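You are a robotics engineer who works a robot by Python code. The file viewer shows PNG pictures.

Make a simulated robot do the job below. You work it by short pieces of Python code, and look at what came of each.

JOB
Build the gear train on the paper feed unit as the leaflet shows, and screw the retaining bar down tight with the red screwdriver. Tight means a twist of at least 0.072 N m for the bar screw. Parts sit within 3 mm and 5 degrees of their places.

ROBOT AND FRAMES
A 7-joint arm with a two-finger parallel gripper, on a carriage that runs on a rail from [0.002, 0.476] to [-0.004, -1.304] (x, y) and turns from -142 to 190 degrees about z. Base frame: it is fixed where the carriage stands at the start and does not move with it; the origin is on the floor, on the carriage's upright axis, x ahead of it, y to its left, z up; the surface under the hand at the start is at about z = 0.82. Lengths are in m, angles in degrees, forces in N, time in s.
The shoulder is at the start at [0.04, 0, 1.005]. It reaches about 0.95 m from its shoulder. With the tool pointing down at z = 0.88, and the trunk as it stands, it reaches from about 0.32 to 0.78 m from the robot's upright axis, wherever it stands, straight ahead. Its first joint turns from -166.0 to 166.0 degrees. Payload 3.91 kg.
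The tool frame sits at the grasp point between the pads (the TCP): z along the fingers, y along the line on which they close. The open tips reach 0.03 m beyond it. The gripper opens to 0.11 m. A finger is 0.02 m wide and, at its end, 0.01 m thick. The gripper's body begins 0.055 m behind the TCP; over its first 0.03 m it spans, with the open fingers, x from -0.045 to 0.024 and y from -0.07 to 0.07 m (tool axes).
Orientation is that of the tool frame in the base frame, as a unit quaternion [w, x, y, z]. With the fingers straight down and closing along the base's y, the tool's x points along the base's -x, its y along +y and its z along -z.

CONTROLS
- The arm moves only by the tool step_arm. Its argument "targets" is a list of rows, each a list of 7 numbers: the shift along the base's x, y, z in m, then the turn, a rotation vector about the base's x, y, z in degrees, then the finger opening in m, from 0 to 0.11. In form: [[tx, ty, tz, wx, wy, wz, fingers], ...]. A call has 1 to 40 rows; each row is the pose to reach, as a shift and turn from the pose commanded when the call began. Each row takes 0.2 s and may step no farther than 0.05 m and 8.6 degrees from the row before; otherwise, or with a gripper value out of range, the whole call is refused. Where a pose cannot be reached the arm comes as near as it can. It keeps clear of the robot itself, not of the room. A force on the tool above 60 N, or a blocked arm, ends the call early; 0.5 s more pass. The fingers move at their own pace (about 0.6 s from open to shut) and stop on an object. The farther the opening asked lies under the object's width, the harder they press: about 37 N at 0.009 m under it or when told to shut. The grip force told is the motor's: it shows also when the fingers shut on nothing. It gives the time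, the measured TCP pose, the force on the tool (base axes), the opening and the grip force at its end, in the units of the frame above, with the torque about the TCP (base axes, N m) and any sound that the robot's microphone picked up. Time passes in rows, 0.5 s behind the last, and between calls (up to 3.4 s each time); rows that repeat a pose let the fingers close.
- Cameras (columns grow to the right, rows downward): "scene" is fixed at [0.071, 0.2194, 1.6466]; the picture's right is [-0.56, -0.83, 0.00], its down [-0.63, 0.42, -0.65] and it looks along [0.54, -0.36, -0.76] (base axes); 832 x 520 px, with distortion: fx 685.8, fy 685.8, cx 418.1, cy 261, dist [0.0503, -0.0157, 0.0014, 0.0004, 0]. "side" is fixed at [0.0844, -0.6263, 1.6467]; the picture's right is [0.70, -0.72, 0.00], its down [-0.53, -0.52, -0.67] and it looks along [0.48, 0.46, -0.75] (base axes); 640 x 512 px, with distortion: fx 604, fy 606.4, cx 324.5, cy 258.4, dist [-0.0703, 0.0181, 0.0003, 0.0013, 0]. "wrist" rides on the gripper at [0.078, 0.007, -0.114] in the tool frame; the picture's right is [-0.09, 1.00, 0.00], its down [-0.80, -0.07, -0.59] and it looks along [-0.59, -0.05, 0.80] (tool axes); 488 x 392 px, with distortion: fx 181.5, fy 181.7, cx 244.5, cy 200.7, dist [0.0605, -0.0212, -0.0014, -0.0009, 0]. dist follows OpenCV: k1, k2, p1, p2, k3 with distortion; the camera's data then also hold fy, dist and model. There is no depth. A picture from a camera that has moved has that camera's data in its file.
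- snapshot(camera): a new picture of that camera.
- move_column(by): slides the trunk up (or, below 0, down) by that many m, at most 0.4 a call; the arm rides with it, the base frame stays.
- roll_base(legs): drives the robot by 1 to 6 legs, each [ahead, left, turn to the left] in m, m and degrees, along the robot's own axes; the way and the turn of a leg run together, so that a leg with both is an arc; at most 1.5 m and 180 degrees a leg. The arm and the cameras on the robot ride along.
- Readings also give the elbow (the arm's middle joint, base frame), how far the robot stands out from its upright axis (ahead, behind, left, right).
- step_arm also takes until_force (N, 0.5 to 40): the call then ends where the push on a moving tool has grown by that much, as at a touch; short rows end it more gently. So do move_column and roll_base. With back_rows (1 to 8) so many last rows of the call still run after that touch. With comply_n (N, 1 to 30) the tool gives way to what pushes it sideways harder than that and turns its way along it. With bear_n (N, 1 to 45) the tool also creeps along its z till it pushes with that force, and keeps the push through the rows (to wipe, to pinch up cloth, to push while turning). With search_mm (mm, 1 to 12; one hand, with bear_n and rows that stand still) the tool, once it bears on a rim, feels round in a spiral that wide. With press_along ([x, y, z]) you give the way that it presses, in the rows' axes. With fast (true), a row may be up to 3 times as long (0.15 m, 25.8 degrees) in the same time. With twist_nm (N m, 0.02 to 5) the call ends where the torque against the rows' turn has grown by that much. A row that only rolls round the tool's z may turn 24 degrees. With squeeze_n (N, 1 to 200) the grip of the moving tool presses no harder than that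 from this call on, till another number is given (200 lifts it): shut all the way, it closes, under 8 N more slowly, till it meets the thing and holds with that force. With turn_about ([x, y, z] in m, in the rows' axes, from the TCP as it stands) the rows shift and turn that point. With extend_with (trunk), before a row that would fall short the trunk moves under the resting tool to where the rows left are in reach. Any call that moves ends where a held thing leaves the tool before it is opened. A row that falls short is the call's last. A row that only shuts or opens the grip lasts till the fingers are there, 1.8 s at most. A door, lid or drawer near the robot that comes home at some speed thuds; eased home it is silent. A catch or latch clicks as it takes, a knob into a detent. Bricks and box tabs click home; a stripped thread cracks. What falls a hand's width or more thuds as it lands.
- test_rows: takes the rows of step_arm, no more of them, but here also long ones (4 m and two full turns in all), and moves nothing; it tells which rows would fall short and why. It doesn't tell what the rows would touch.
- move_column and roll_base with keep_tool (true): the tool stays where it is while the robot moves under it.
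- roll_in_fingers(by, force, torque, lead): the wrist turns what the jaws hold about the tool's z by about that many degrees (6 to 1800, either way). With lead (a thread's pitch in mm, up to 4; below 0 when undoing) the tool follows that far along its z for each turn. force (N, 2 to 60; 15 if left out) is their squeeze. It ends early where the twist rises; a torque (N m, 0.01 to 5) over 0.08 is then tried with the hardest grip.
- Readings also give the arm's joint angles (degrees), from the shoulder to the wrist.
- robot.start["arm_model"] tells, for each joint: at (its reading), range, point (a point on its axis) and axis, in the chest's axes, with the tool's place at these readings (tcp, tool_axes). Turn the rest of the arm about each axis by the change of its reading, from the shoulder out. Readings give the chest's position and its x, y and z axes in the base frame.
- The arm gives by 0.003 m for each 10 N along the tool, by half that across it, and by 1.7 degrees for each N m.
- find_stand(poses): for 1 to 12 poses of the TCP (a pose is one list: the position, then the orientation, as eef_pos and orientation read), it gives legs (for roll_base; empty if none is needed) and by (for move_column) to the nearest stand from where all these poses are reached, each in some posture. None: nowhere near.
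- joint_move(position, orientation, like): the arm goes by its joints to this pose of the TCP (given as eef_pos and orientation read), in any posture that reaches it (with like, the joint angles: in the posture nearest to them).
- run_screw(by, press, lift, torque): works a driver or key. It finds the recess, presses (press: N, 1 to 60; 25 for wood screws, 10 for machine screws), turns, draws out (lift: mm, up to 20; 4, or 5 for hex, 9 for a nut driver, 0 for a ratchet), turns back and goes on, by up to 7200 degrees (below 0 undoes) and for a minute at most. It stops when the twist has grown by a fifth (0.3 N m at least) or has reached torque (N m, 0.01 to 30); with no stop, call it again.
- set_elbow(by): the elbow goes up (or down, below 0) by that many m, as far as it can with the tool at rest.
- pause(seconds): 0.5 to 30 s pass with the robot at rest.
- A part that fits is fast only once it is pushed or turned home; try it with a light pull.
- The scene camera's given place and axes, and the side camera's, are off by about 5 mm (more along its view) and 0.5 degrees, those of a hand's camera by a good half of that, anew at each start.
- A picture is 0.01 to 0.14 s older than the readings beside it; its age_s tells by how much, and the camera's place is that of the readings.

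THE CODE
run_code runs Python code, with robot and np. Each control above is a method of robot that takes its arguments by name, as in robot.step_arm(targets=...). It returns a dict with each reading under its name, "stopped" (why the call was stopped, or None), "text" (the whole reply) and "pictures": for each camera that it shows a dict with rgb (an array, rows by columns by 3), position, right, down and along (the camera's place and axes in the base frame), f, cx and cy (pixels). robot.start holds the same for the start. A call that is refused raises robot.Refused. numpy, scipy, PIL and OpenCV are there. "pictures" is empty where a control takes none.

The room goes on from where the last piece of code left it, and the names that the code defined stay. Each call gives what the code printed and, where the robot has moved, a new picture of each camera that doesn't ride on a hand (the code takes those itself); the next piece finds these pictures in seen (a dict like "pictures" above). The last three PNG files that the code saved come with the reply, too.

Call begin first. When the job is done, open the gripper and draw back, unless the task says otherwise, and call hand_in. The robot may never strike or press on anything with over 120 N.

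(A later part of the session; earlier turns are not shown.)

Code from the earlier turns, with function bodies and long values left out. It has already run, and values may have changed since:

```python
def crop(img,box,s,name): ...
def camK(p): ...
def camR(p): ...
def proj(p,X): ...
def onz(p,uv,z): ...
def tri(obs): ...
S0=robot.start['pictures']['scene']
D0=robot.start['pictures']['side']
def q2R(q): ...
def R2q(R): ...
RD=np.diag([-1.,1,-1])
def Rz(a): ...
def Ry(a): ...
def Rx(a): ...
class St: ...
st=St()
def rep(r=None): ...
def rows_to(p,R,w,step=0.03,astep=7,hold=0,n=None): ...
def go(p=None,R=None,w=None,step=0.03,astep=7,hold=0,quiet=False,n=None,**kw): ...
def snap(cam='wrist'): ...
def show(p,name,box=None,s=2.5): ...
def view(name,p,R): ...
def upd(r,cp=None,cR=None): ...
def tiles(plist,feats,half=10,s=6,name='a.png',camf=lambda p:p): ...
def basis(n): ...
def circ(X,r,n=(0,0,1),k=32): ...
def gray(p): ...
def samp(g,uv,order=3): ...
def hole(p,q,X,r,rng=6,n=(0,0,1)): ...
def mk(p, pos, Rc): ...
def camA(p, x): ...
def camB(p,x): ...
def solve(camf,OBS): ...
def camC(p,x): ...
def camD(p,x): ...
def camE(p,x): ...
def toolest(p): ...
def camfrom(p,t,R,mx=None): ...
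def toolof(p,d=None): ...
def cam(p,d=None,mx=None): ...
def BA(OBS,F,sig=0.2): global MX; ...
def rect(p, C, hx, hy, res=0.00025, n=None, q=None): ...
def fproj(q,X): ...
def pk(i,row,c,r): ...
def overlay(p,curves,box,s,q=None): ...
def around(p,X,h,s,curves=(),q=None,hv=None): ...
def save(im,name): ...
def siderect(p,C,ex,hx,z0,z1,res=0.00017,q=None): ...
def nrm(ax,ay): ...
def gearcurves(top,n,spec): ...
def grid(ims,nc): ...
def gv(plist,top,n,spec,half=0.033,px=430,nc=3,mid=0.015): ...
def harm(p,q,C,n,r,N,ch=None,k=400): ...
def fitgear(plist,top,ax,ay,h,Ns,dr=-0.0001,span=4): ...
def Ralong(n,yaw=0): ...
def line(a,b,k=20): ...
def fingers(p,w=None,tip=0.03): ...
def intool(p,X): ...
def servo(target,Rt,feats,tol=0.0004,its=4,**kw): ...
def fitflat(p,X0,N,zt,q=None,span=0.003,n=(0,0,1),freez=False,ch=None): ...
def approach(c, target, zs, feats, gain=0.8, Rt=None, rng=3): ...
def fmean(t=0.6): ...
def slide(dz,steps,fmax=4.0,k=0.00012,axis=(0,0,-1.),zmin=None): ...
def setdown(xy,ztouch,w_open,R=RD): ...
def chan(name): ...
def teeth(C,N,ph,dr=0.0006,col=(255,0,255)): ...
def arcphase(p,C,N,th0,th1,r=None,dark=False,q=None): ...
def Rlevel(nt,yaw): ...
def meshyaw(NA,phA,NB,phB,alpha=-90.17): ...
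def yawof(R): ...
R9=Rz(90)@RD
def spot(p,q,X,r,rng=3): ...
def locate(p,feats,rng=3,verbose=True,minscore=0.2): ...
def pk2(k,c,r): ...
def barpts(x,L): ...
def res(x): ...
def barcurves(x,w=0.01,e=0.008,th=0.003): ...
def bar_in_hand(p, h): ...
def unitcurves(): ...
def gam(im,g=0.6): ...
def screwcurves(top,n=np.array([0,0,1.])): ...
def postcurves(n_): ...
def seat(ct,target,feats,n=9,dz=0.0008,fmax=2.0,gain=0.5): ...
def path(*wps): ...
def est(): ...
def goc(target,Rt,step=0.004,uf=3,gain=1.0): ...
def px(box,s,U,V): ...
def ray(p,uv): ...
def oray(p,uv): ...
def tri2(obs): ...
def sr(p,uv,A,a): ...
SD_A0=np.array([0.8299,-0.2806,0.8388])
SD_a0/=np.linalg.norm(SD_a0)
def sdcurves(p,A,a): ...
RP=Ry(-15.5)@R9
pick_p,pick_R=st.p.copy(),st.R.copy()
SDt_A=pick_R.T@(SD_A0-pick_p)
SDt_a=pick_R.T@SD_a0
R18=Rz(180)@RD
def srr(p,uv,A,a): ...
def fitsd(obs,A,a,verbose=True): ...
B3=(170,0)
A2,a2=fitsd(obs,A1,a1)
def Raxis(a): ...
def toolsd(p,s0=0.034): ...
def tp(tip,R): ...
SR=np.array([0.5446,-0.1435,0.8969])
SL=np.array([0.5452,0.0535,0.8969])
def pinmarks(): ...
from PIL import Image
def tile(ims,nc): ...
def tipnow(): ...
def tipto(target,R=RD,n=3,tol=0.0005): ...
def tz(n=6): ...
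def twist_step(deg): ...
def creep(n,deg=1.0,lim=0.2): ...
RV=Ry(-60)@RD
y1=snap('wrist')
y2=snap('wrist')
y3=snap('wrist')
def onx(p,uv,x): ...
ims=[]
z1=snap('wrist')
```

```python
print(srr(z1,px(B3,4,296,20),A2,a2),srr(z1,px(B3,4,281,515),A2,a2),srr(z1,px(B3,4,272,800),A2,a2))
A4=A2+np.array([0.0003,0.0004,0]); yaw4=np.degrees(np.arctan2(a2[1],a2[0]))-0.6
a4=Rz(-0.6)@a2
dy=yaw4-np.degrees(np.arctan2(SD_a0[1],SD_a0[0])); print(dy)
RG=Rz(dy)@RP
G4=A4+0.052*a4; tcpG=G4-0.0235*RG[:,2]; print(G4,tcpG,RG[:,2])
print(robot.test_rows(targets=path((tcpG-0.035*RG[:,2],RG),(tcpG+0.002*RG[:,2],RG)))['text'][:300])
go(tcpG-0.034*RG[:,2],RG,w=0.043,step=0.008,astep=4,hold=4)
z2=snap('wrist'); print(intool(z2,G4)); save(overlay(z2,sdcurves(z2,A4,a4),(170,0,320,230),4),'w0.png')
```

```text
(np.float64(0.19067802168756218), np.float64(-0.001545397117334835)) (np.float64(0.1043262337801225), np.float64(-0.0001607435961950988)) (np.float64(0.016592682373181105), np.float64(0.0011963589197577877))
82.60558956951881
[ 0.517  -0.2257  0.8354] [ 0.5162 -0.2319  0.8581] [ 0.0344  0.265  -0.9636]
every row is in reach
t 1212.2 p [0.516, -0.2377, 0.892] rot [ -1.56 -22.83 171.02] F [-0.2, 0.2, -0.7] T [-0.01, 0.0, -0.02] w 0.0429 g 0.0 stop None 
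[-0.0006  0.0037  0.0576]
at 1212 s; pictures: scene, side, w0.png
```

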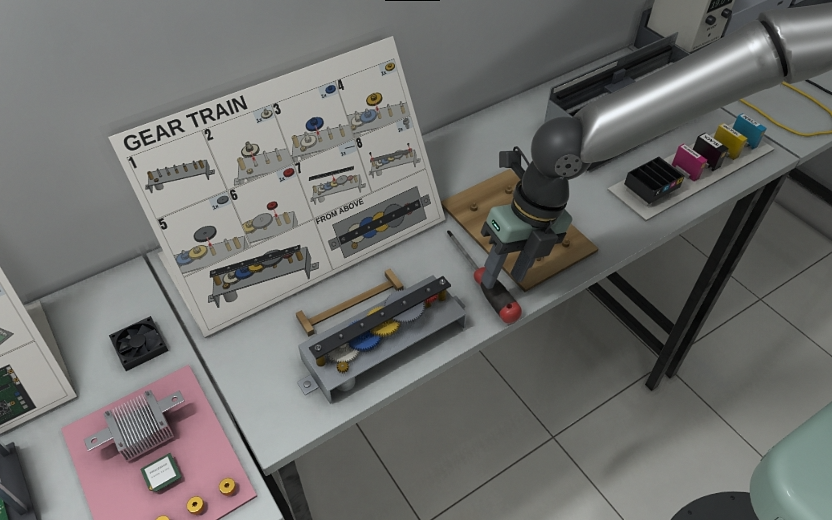

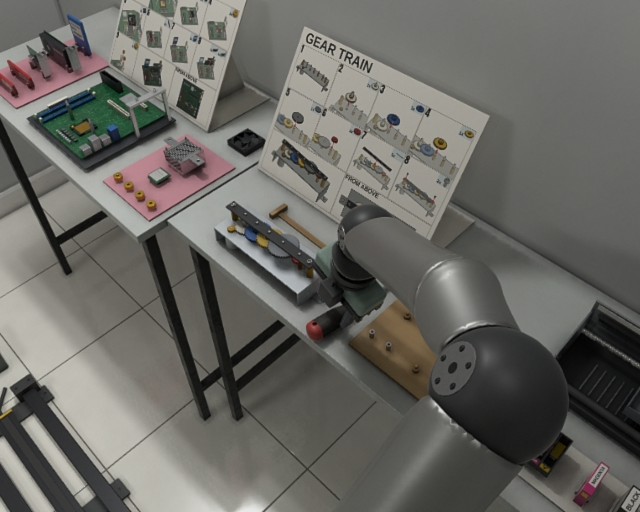

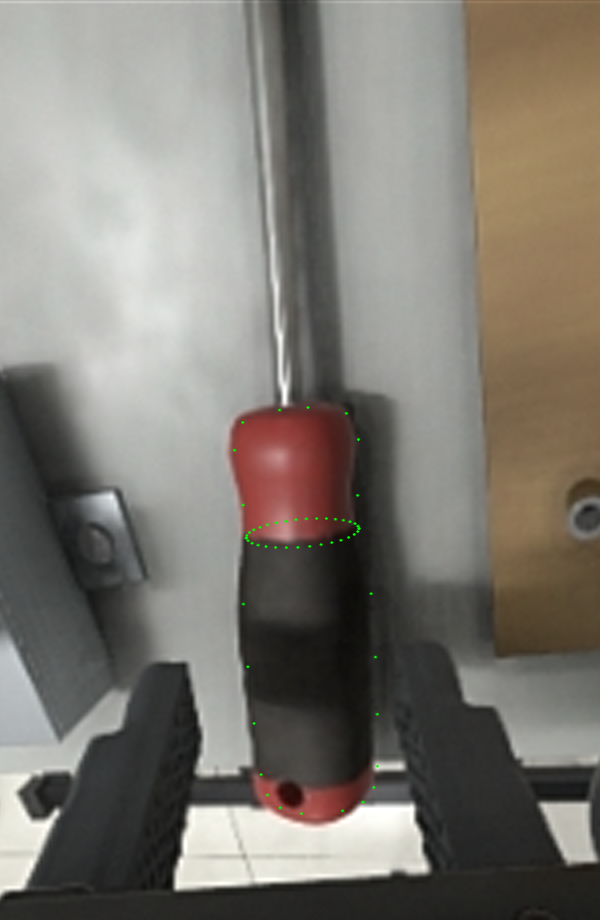

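```python
G4=G4-0.0009*RG[:,1]; A4=A4-0.0009*RG[:,1]
def toG(depth,step=0.003):
    p=snap('wrist'); e=intool(p,G4)-np.array([0,0,depth])
    go(st.cp+st.R@e,RG,step=step,hold=2,until_force=3)
    p=snap('wrist'); print(intool(p,G4)); return p
toG(0.052); z3=toG(0.036)
save(overlay(z3,sdcurves(z3,A4,a4),(170,60,320,230),5),'w0.png')
```

```text
t 1213.4 p [0.5144, -0.2414, 0.8851] rot [ -1.56 -22.83 171.02] F [-1.0, 0.3, -0.1] T [0.01, 0.0, 0.02] w 0.0429 g 0.1 stop None 
[ 0.0006 -0.0026  0.0523]
t 1215.2 p [0.5157, -0.2334, 0.8699] rot [ -1.56 -22.84 171.14] F [0.0, -0.1, 0.8] T [-0.04, -0.02, -0.01] w 0.0429 g 0.0 stop None 
[0.0009 0.0008 0.0358]
at 1215 s; pictures: scene, side, w0.png
```

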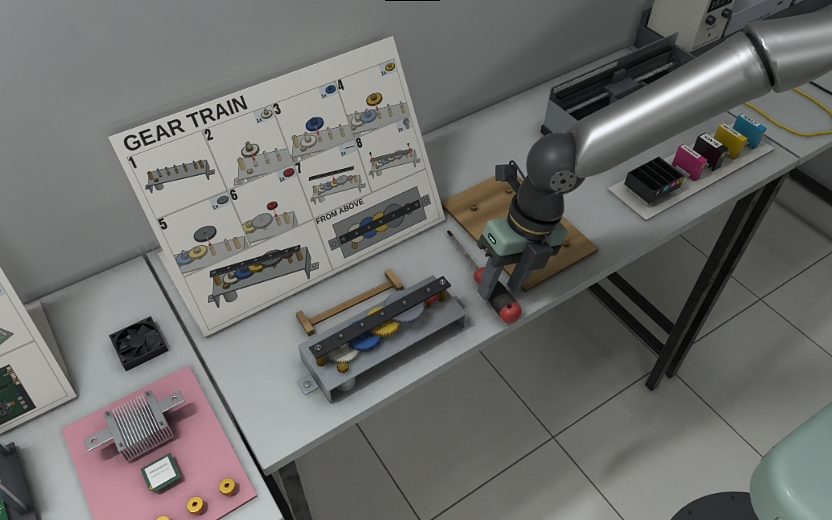

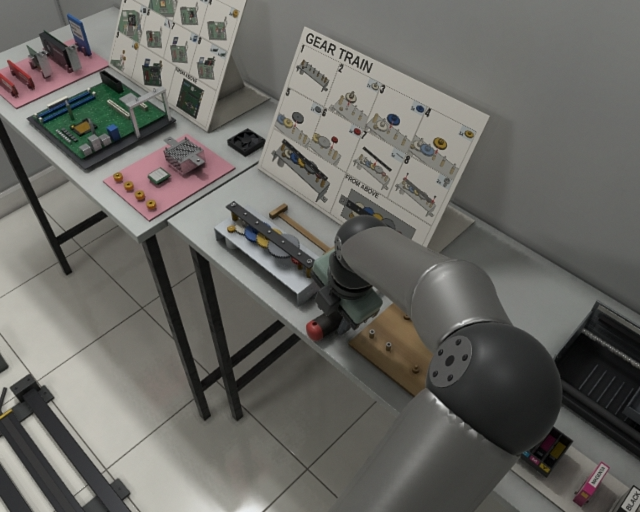

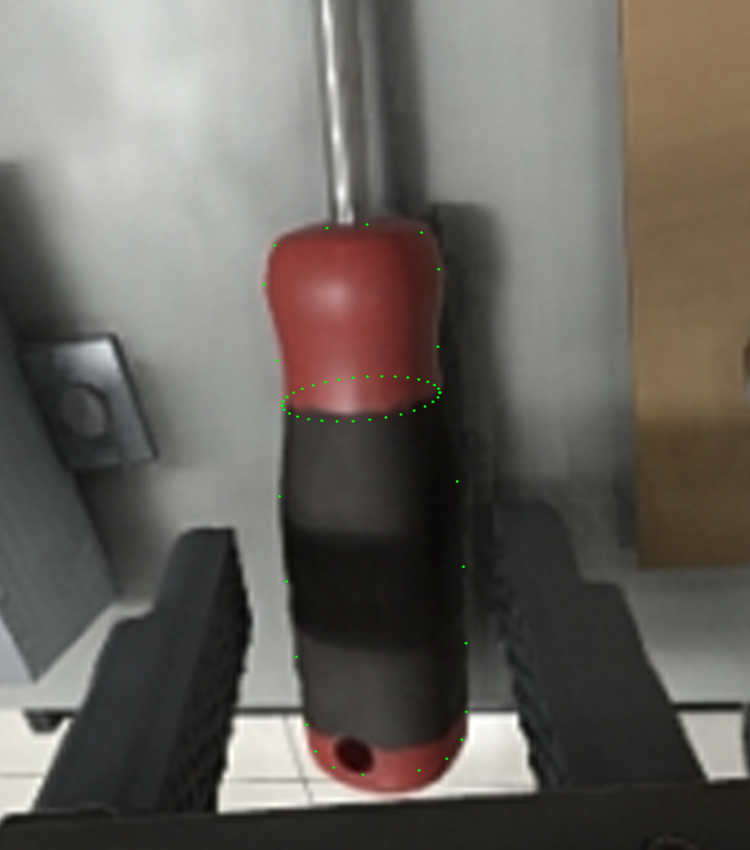

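```python
go(st.cp+0.0125*RG[:,2],RG,step=0.002,hold=2,until_force=2.5)
z4=snap('wrist'); print(intool(z4,G4))
go(w=0.0,hold=6,squeeze_n=40)
g3_p,g3_R=st.p.copy(),st.R.copy()
SDt_A2=g3_R.T@(A4-g3_p); SDt_a2=g3_R.T@a4; print(SDt_A2,SDt_a2,SDt_A,SDt_a)
go(st.cp+np.array([0,0,0.012]),step=0.003,hold=4)
print(st.last.get('mean force'))
z5=snap('wrist'); save(overlay(z5,sdcurves(z5,st.p+st.R@SDt_A2,st.R@SDt_a2),(170,60,320,230),6),'w0.png')
```

```text
t 1217.2 p [0.5154, -0.2297, 0.8579] rot [ -1.56 -22.83 171.02] F [0.1, -0.4, 0.6] T [0.03, 0.0, 0.01] w 0.0429 g 0.0 stop None 
[0.0008 0.0011 0.0228]
t 1219.0 p [0.5158, -0.2292, 0.8578] rot [ -1.56 -22.83 171.02] F [0.9, -0.5, -0.7] T [0.0, 0.05, -0.02] w 0.0331 g 36.6 stop None 
[-0.0512  0.001   0.0197] [0.9985 0.0092 0.0541] [-0.0505 -0.0017  0.0197] [0.9983 0.0141 0.0561]
t 1220.7 p [0.5142, -0.2296, 0.8686] rot [ -1.56 -22.83 171.02] F [0.9, -0.2, -1.3] T [0.01, 0.03, 0.02] w 0.0331 g 36.8 stop None 
[0.09, -0.28, -0.95]
at 1221 s; pictures: scene, side, w0.png
```

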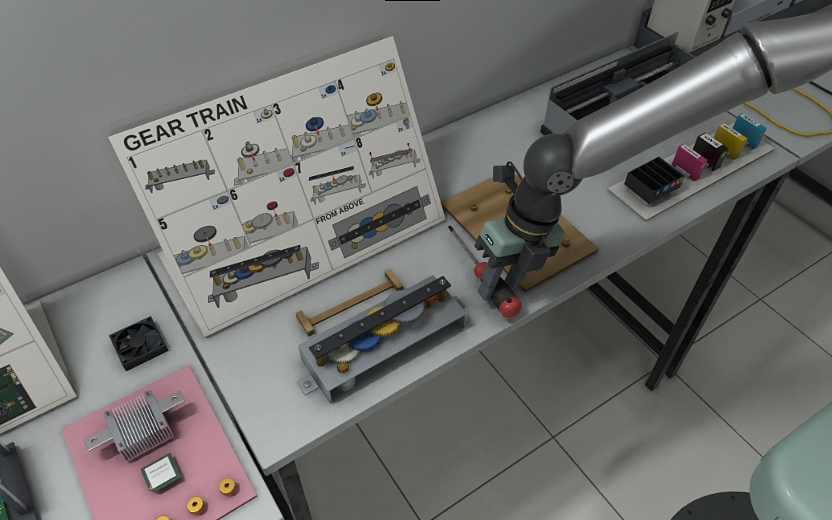

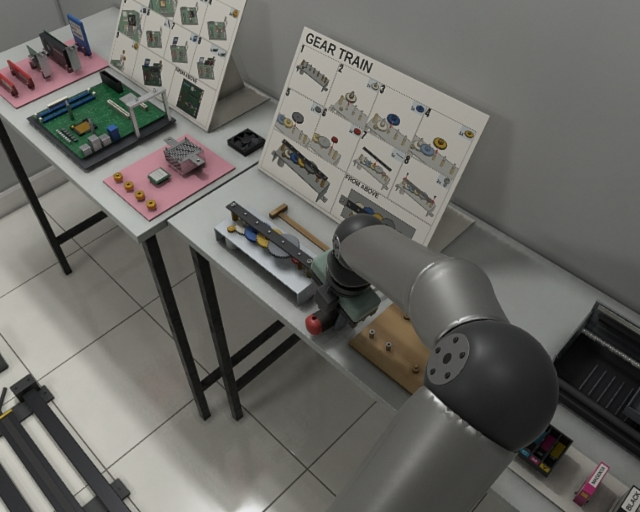

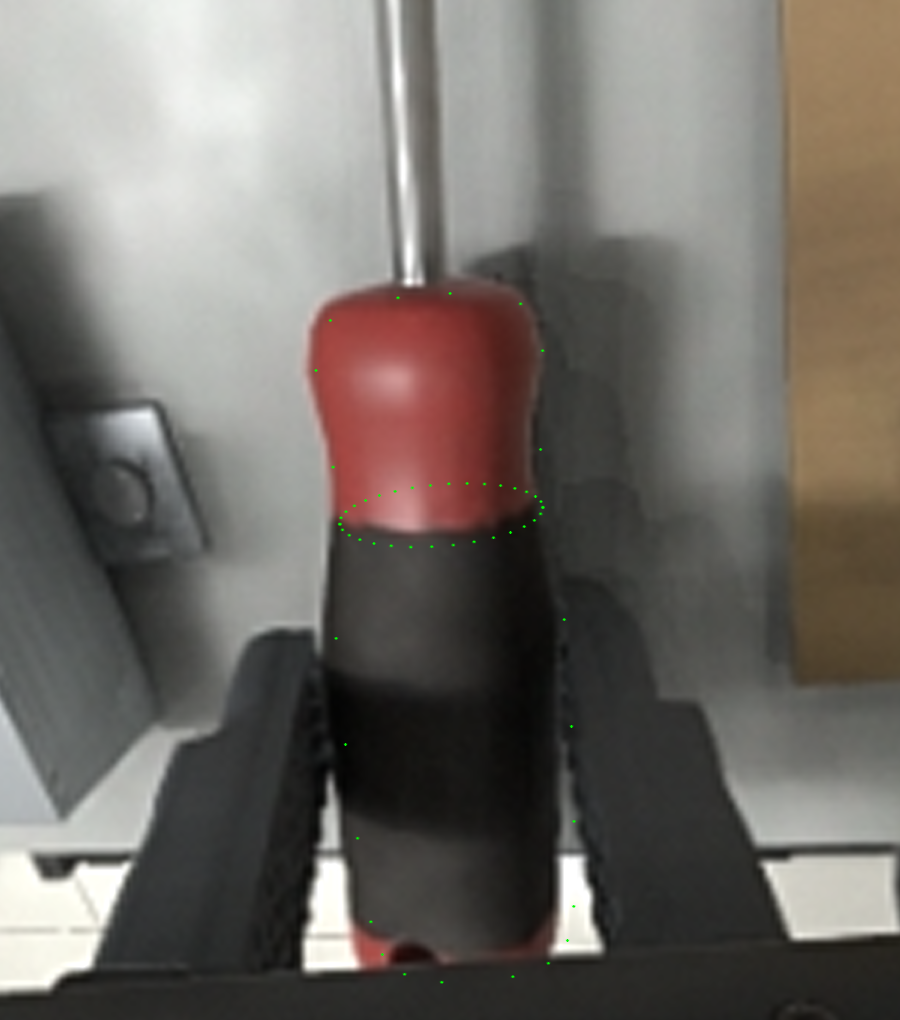

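```python
go(np.array([0.514,-0.235,0.95]),step=0.015)
go(np.array([0.53,-0.30,0.95]),Rz(135)@RD,step=0.02,astep=5)
go(np.array([0.55,-0.34,0.95]),R9,step=0.02,astep=5)
r=robot.roll_base(legs=[[0,0.18,0]],keep_tool=True); upd(r); rep(r); print(r['robot x, y, heading'],r['joint angles'])
PP=pick_p+np.array([-0.001,-0.002,0])
seq=[(np.array([0.76,-0.34,0.94]),RP),(PP-0.035*RP[:,2],RP),(PP-0.012*RP[:,2],RP)]
t=robot.test_rows(targets=path(*seq,(PP+0.003*RP[:,2],RP)))['text']; print(t[:400])
if t.startswith('every'):
    go(*seq[0],step=0.02,astep=3); go(*seq[1],step=0.01,hold=1); go(*seq[2],step=0.005,hold=2,until_force=3)
    print(st.last['joint angles'])
z6=snap('wrist'); save(overlay(z6,sdcurves(z6,SD_A0,SD_a0),(120,0,370,230),4),'w0.png')
```

```text
t 1222.3 p [0.5158, -0.2326, 0.9534] rot [ -1.56 -22.84 171.14] F [0.3, 0.6, 0.1] T [-0.01, 0.06, -0.01] w 0.0331 g 36.8 stop None 
t 1224.6 p [0.5303, -0.3001, 0.9509] rot [ -0.15  -0.15 134.97] F [0.1, -0.1, -1.6] T [0.05, 0.02, 0.01] w 0.0331 g 36.9 stop None 
t 1226.8 p [0.5494, -0.3377, 0.9518] rot [ 0.    0.   89.92] F [-0.7, -0.5, -0.7] T [0.01, 0.0, 0.04] w 0.0331 g 37.1 stop None 
t 1230.7 p [0.5499, -0.3427, 0.9513] rot [-0.13  0.13 90.  ] F [-0.3, 0.0, 0.2] T [0.06, -0.01, 0.0] w 0.0331 g 37.4 stop None 
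[-0.0001, -0.3571, -0.5] [25.8, 29.4, 36.7, 100.3, -20.5, 57.1, -71.9]
every row is in reach
t 1233.4 p [0.7615, -0.3383, 0.9402] rot [-12.26 -12.26  89.64] F [0.1, 0.2, -0.8] T [0.03, 0.01, 0.0] w 0.0331 g 36.9 stop None 
t 1235.3 p [0.8131, -0.3329, 0.8891] rot [-12.26 -12.26  89.64] F [0.4, 0.1, -0.7] T [0.04, 0.02, -0.03] w 0.0331 g 36.5 stop None 
t 1236.9 p [0.8183, -0.3335, 0.8693] rot [-12.25 -12.25  89.56] F [0.9, 0.4, -1.3] T [0.03, -0.02, 0.02] w 0.0331 g 37.1 stop None 
[6.0, 69.8, 28.7, 35.8, -30.4, 63.2, -79.1]
at 1237 s; pictures: scene, side, w0.png
```

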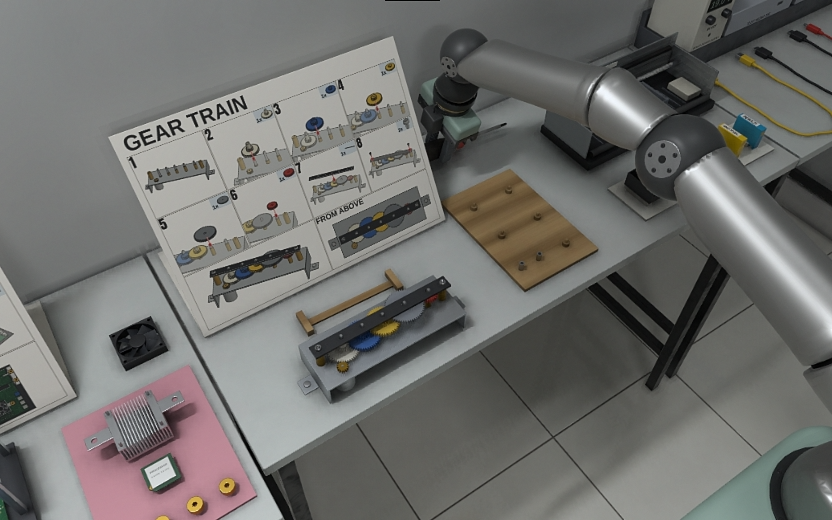

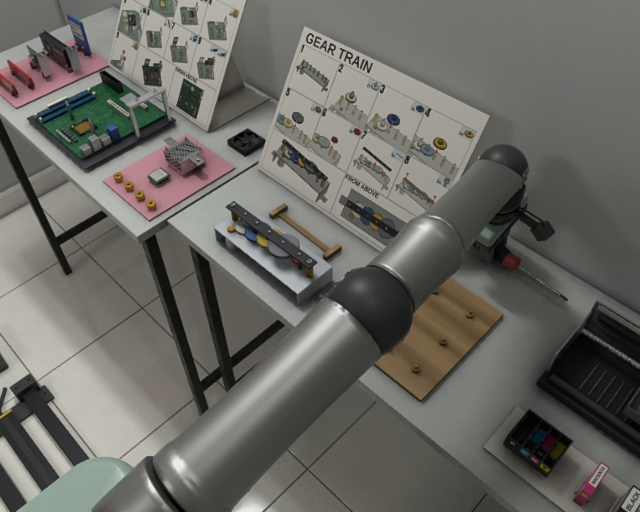

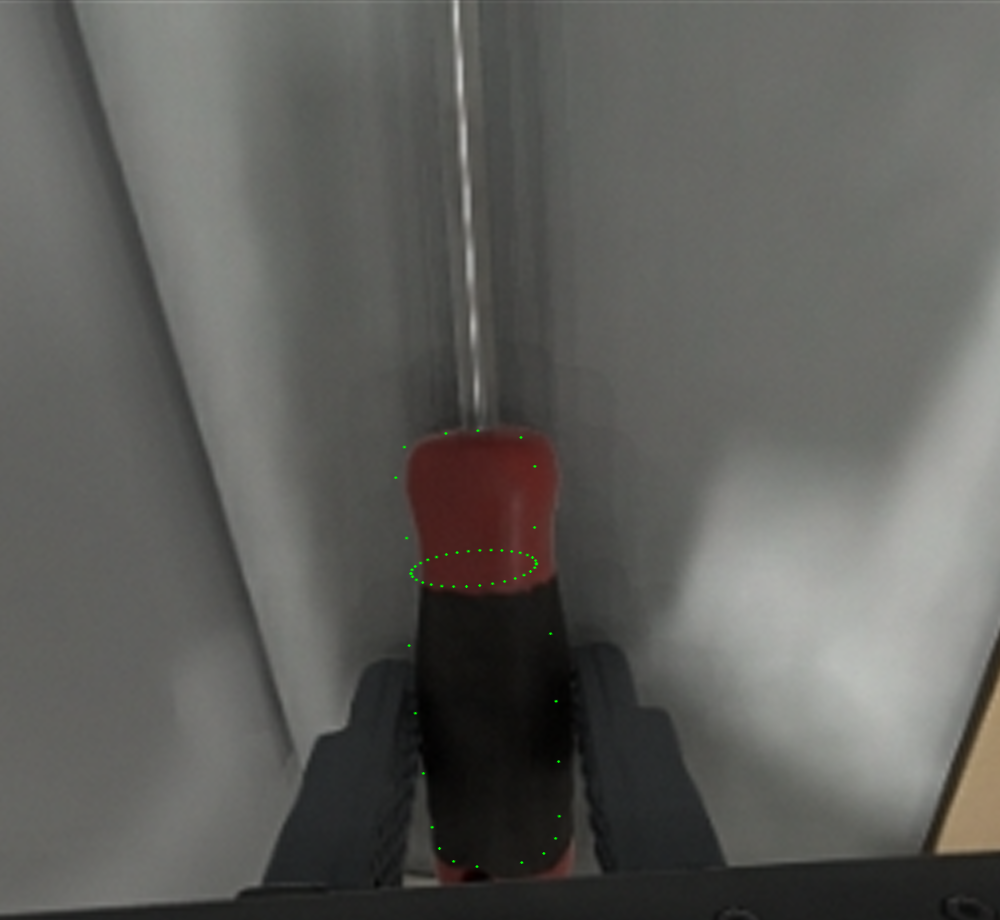

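```python
go(PP+np.array([0.0005,0,0.004]),RP,step=0.003,hold=2,until_force=3)
go(PP+np.array([0.001,0,-0.003]),RP,step=0.0005,hold=1,until_force=2)
print(fmean(),st.p)
if st.last['mean force'][2]>-0.7 or st.p[2]<pick_p[2]+0.001:
    go(w=0.041,hold=5); fmean(2.0)
z7=snap('wrist'); save(overlay(z7,sdcurves(z7,SD_A0,SD_a0),(120,0,370,230),4),'w0.png')
```

```text
t 1238.1 p [0.8226, -0.3322, 0.861] rot [-12.26 -12.26  89.64] F [-0.8, -0.5, -1.0] T [0.02, 0.03, -0.05] w 0.0331 g 37.0 stop None 
t 1240.9 p [0.8224, -0.333, 0.8577] rot [-12.26 -12.13  89.64] F [-0.1, 0.0, 0.2] T [-0.04, 0.02, 0.01] w 0.0331 g 36.9 stop stopped in row 11: the force on the tool changed by as much as was asked; the commanded pose now lies on the row's line, as far along as the tool got 
[-0.7 -0.3 -1.2] [ 0.8208 -0.3331  0.8568]
t 1243.0 p [0.8208, -0.3331, 0.857] rot [-12.26 -12.39  89.55] F [0.1, 0.2, -1.0] T [0.0, 0.02, -0.01] w 0.0415 g 0.0 stop None
at 1245 s; pictures: scene, side, w0.png
```

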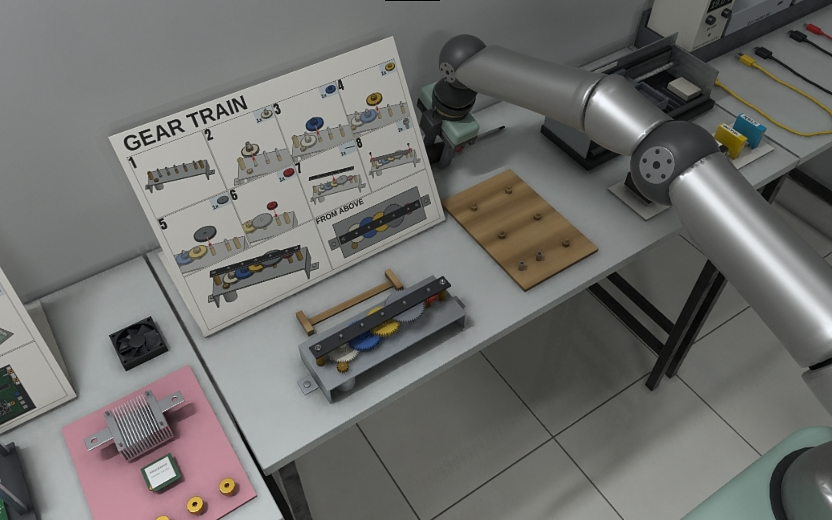

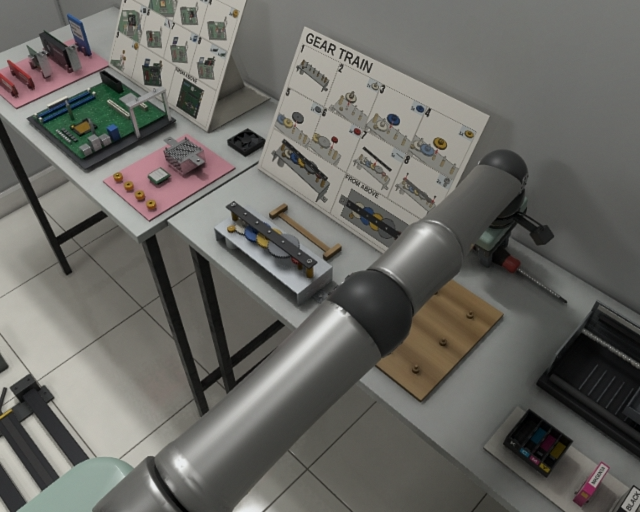

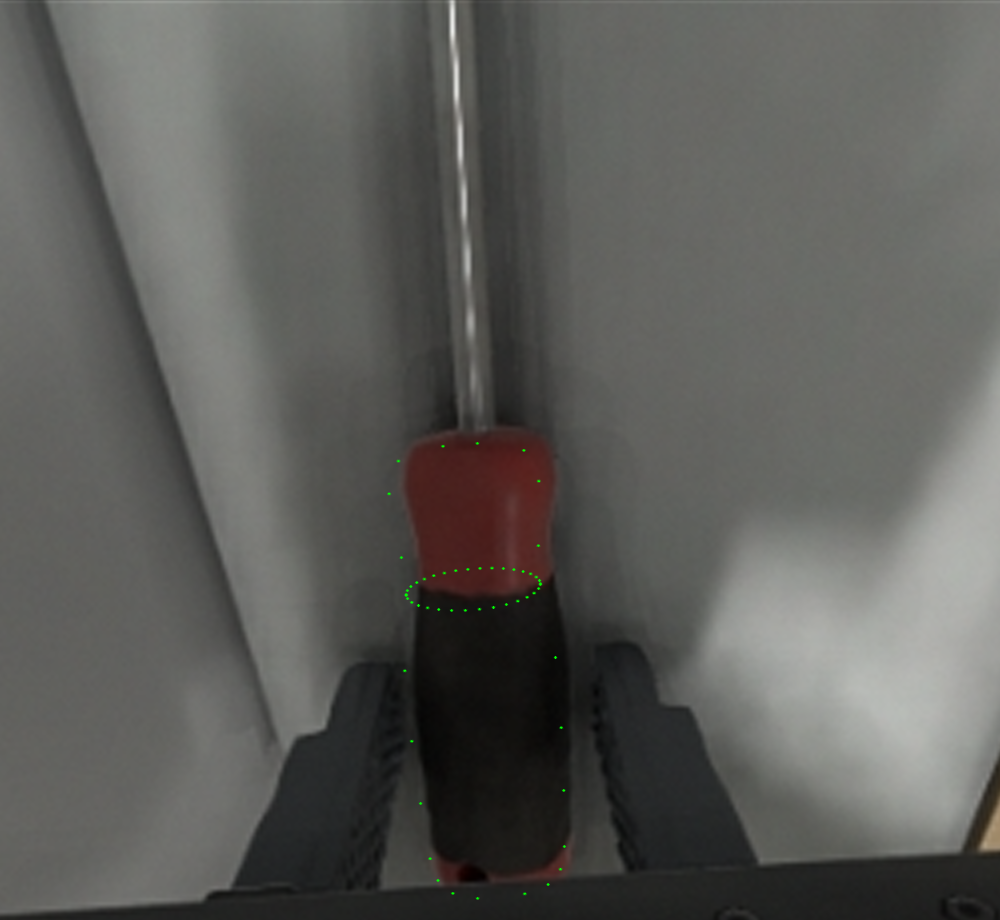

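```python
go(st.p-0.008*RP[:,2],RP,step=0.002,hold=1)
go(st.cp-0.03*RP[:,2],RP,w=0.055,step=0.005)
go(np.array([0.76,-0.34,0.95]),RP,step=0.015)
go(np.array([0.55,-0.35,1.02]),R9,w=0.10,step=0.02,astep=4)
go(np.array([0.42,-0.36,1.10]),RD,step=0.02,astep=8,hold=2)
r=robot.roll_base(legs=[[0,0.30,0]]); upd(r); rep(r)
fmean(2.0)
f1=snap('scene'); f2=snap('side'); f3=snap('wrist')
def rgbof(s): return s['rgb'] if isinstance(s,dict) else np.array(s)
Image.fromarray(tile([rgbof(S0),f1['rgb']],1)).save('w0.png')
Image.fromarray(tile([rgbof(D0),f2['rgb']],2)).save('w1.png')
show(f3,'w2.png',(0,0,488,260),2.5)
```

```text
t 1246.2 p [0.8193, -0.3312, 0.8648] rot [-12.12 -12.37  89.56] F [-0.5, -0.4, -0.2] T [-0.01, 0.0, 0.0] w 0.0415 g 0.1 stop None 
t 1247.9 p [0.8103, -0.3318, 0.8934] rot [-12.24 -12.24  88.99] F [0.1, 1.6, 0.3] T [-0.02, -0.06, 0.01] w 0.0554 g 0.1 stop None 
t 1249.4 p [0.7589, -0.3364, 0.9514] rot [-12.36 -12.36  88.97] F [0.3, -0.4, -0.3] T [0.03, -0.02, 0.02] w 0.0554 g 0.0 stop None 
t 1252.3 p [0.5509, -0.3506, 1.0191] rot [ 0.   -0.13 89.68] F [0.2, 0.6, -0.3] T [0.03, 0.02, 0.0] w 0.0999 g 0.0 stop None 
t 1255.6 p [0.4192, -0.3602, 1.1022] rot [ 0.   -0.11 -0.23] F [0.0, 0.0, 0.1] T [0.0, -0.03, 0.03] w 0.0999 g 0.1 stop None 
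t 1257.7 p [0.42, -0.0627, 1.1011] rot [ 0.   -0.11 -0.11] F [-0.3, 1.0, -1.0] T [-0.02, 0.0, -0.01] w 0.0999 g 0.1 stop None
at 1260 s; pictures: scene, side, w0.png, w1.png, w2.png
```

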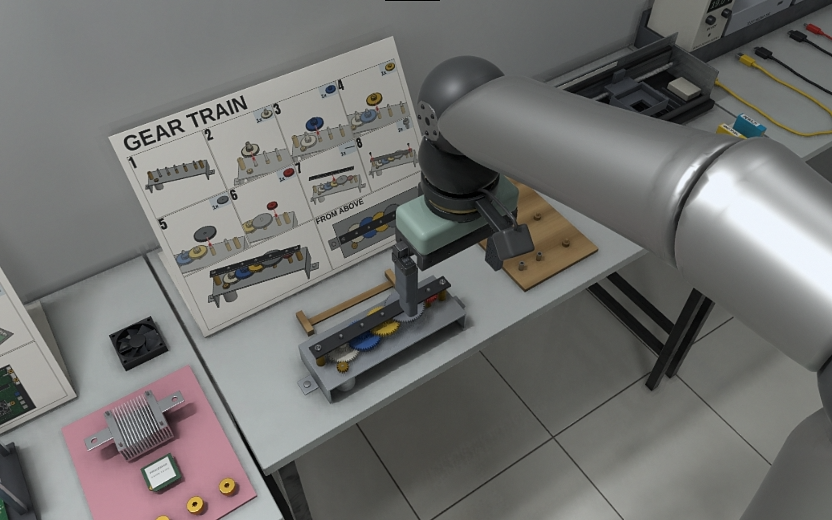

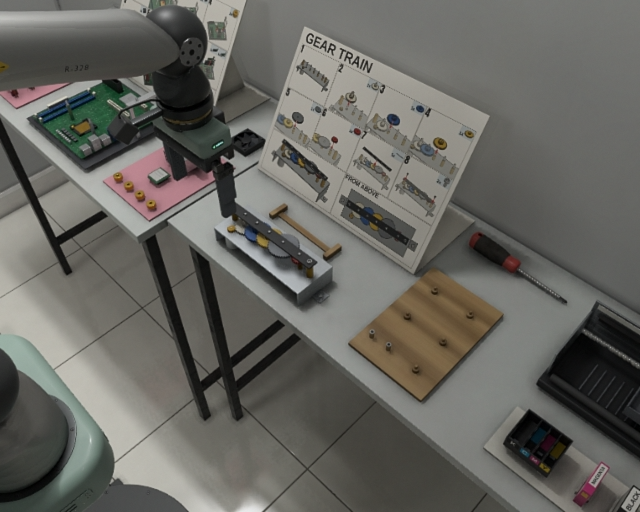

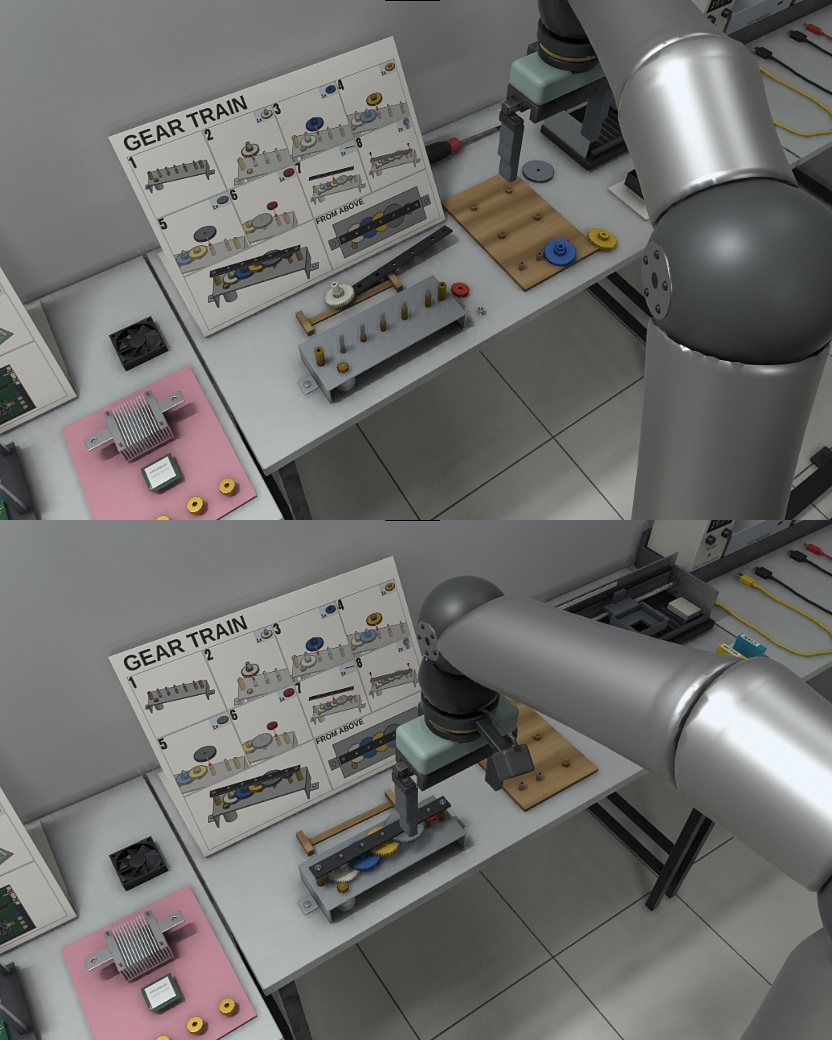

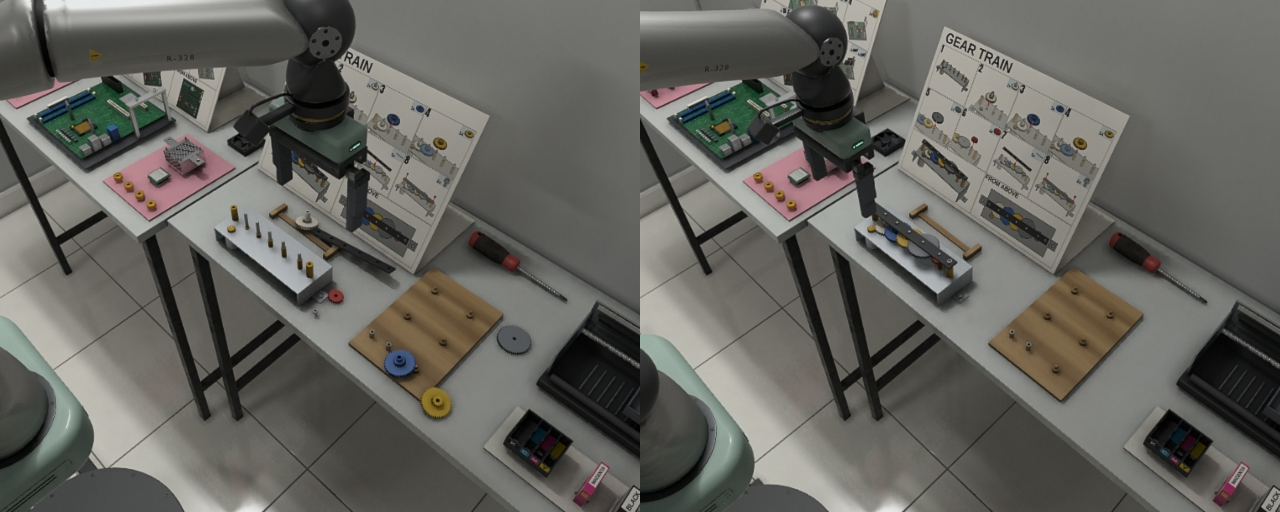

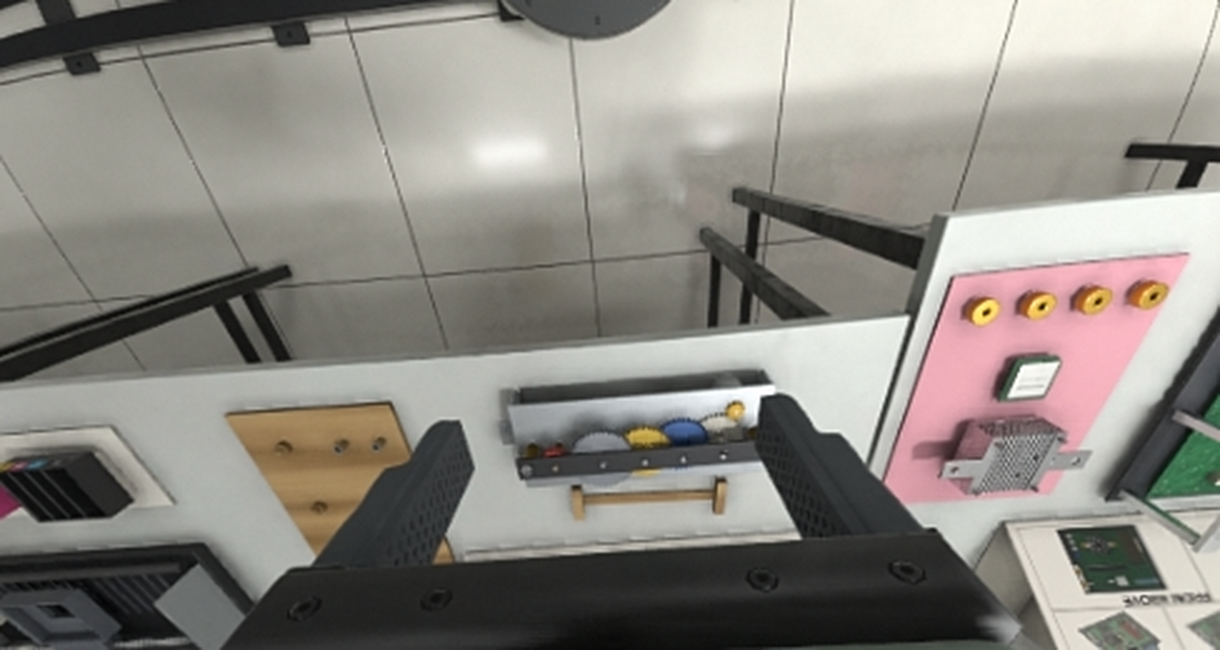

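Request:
hand_in()

```text
Handed in.
```

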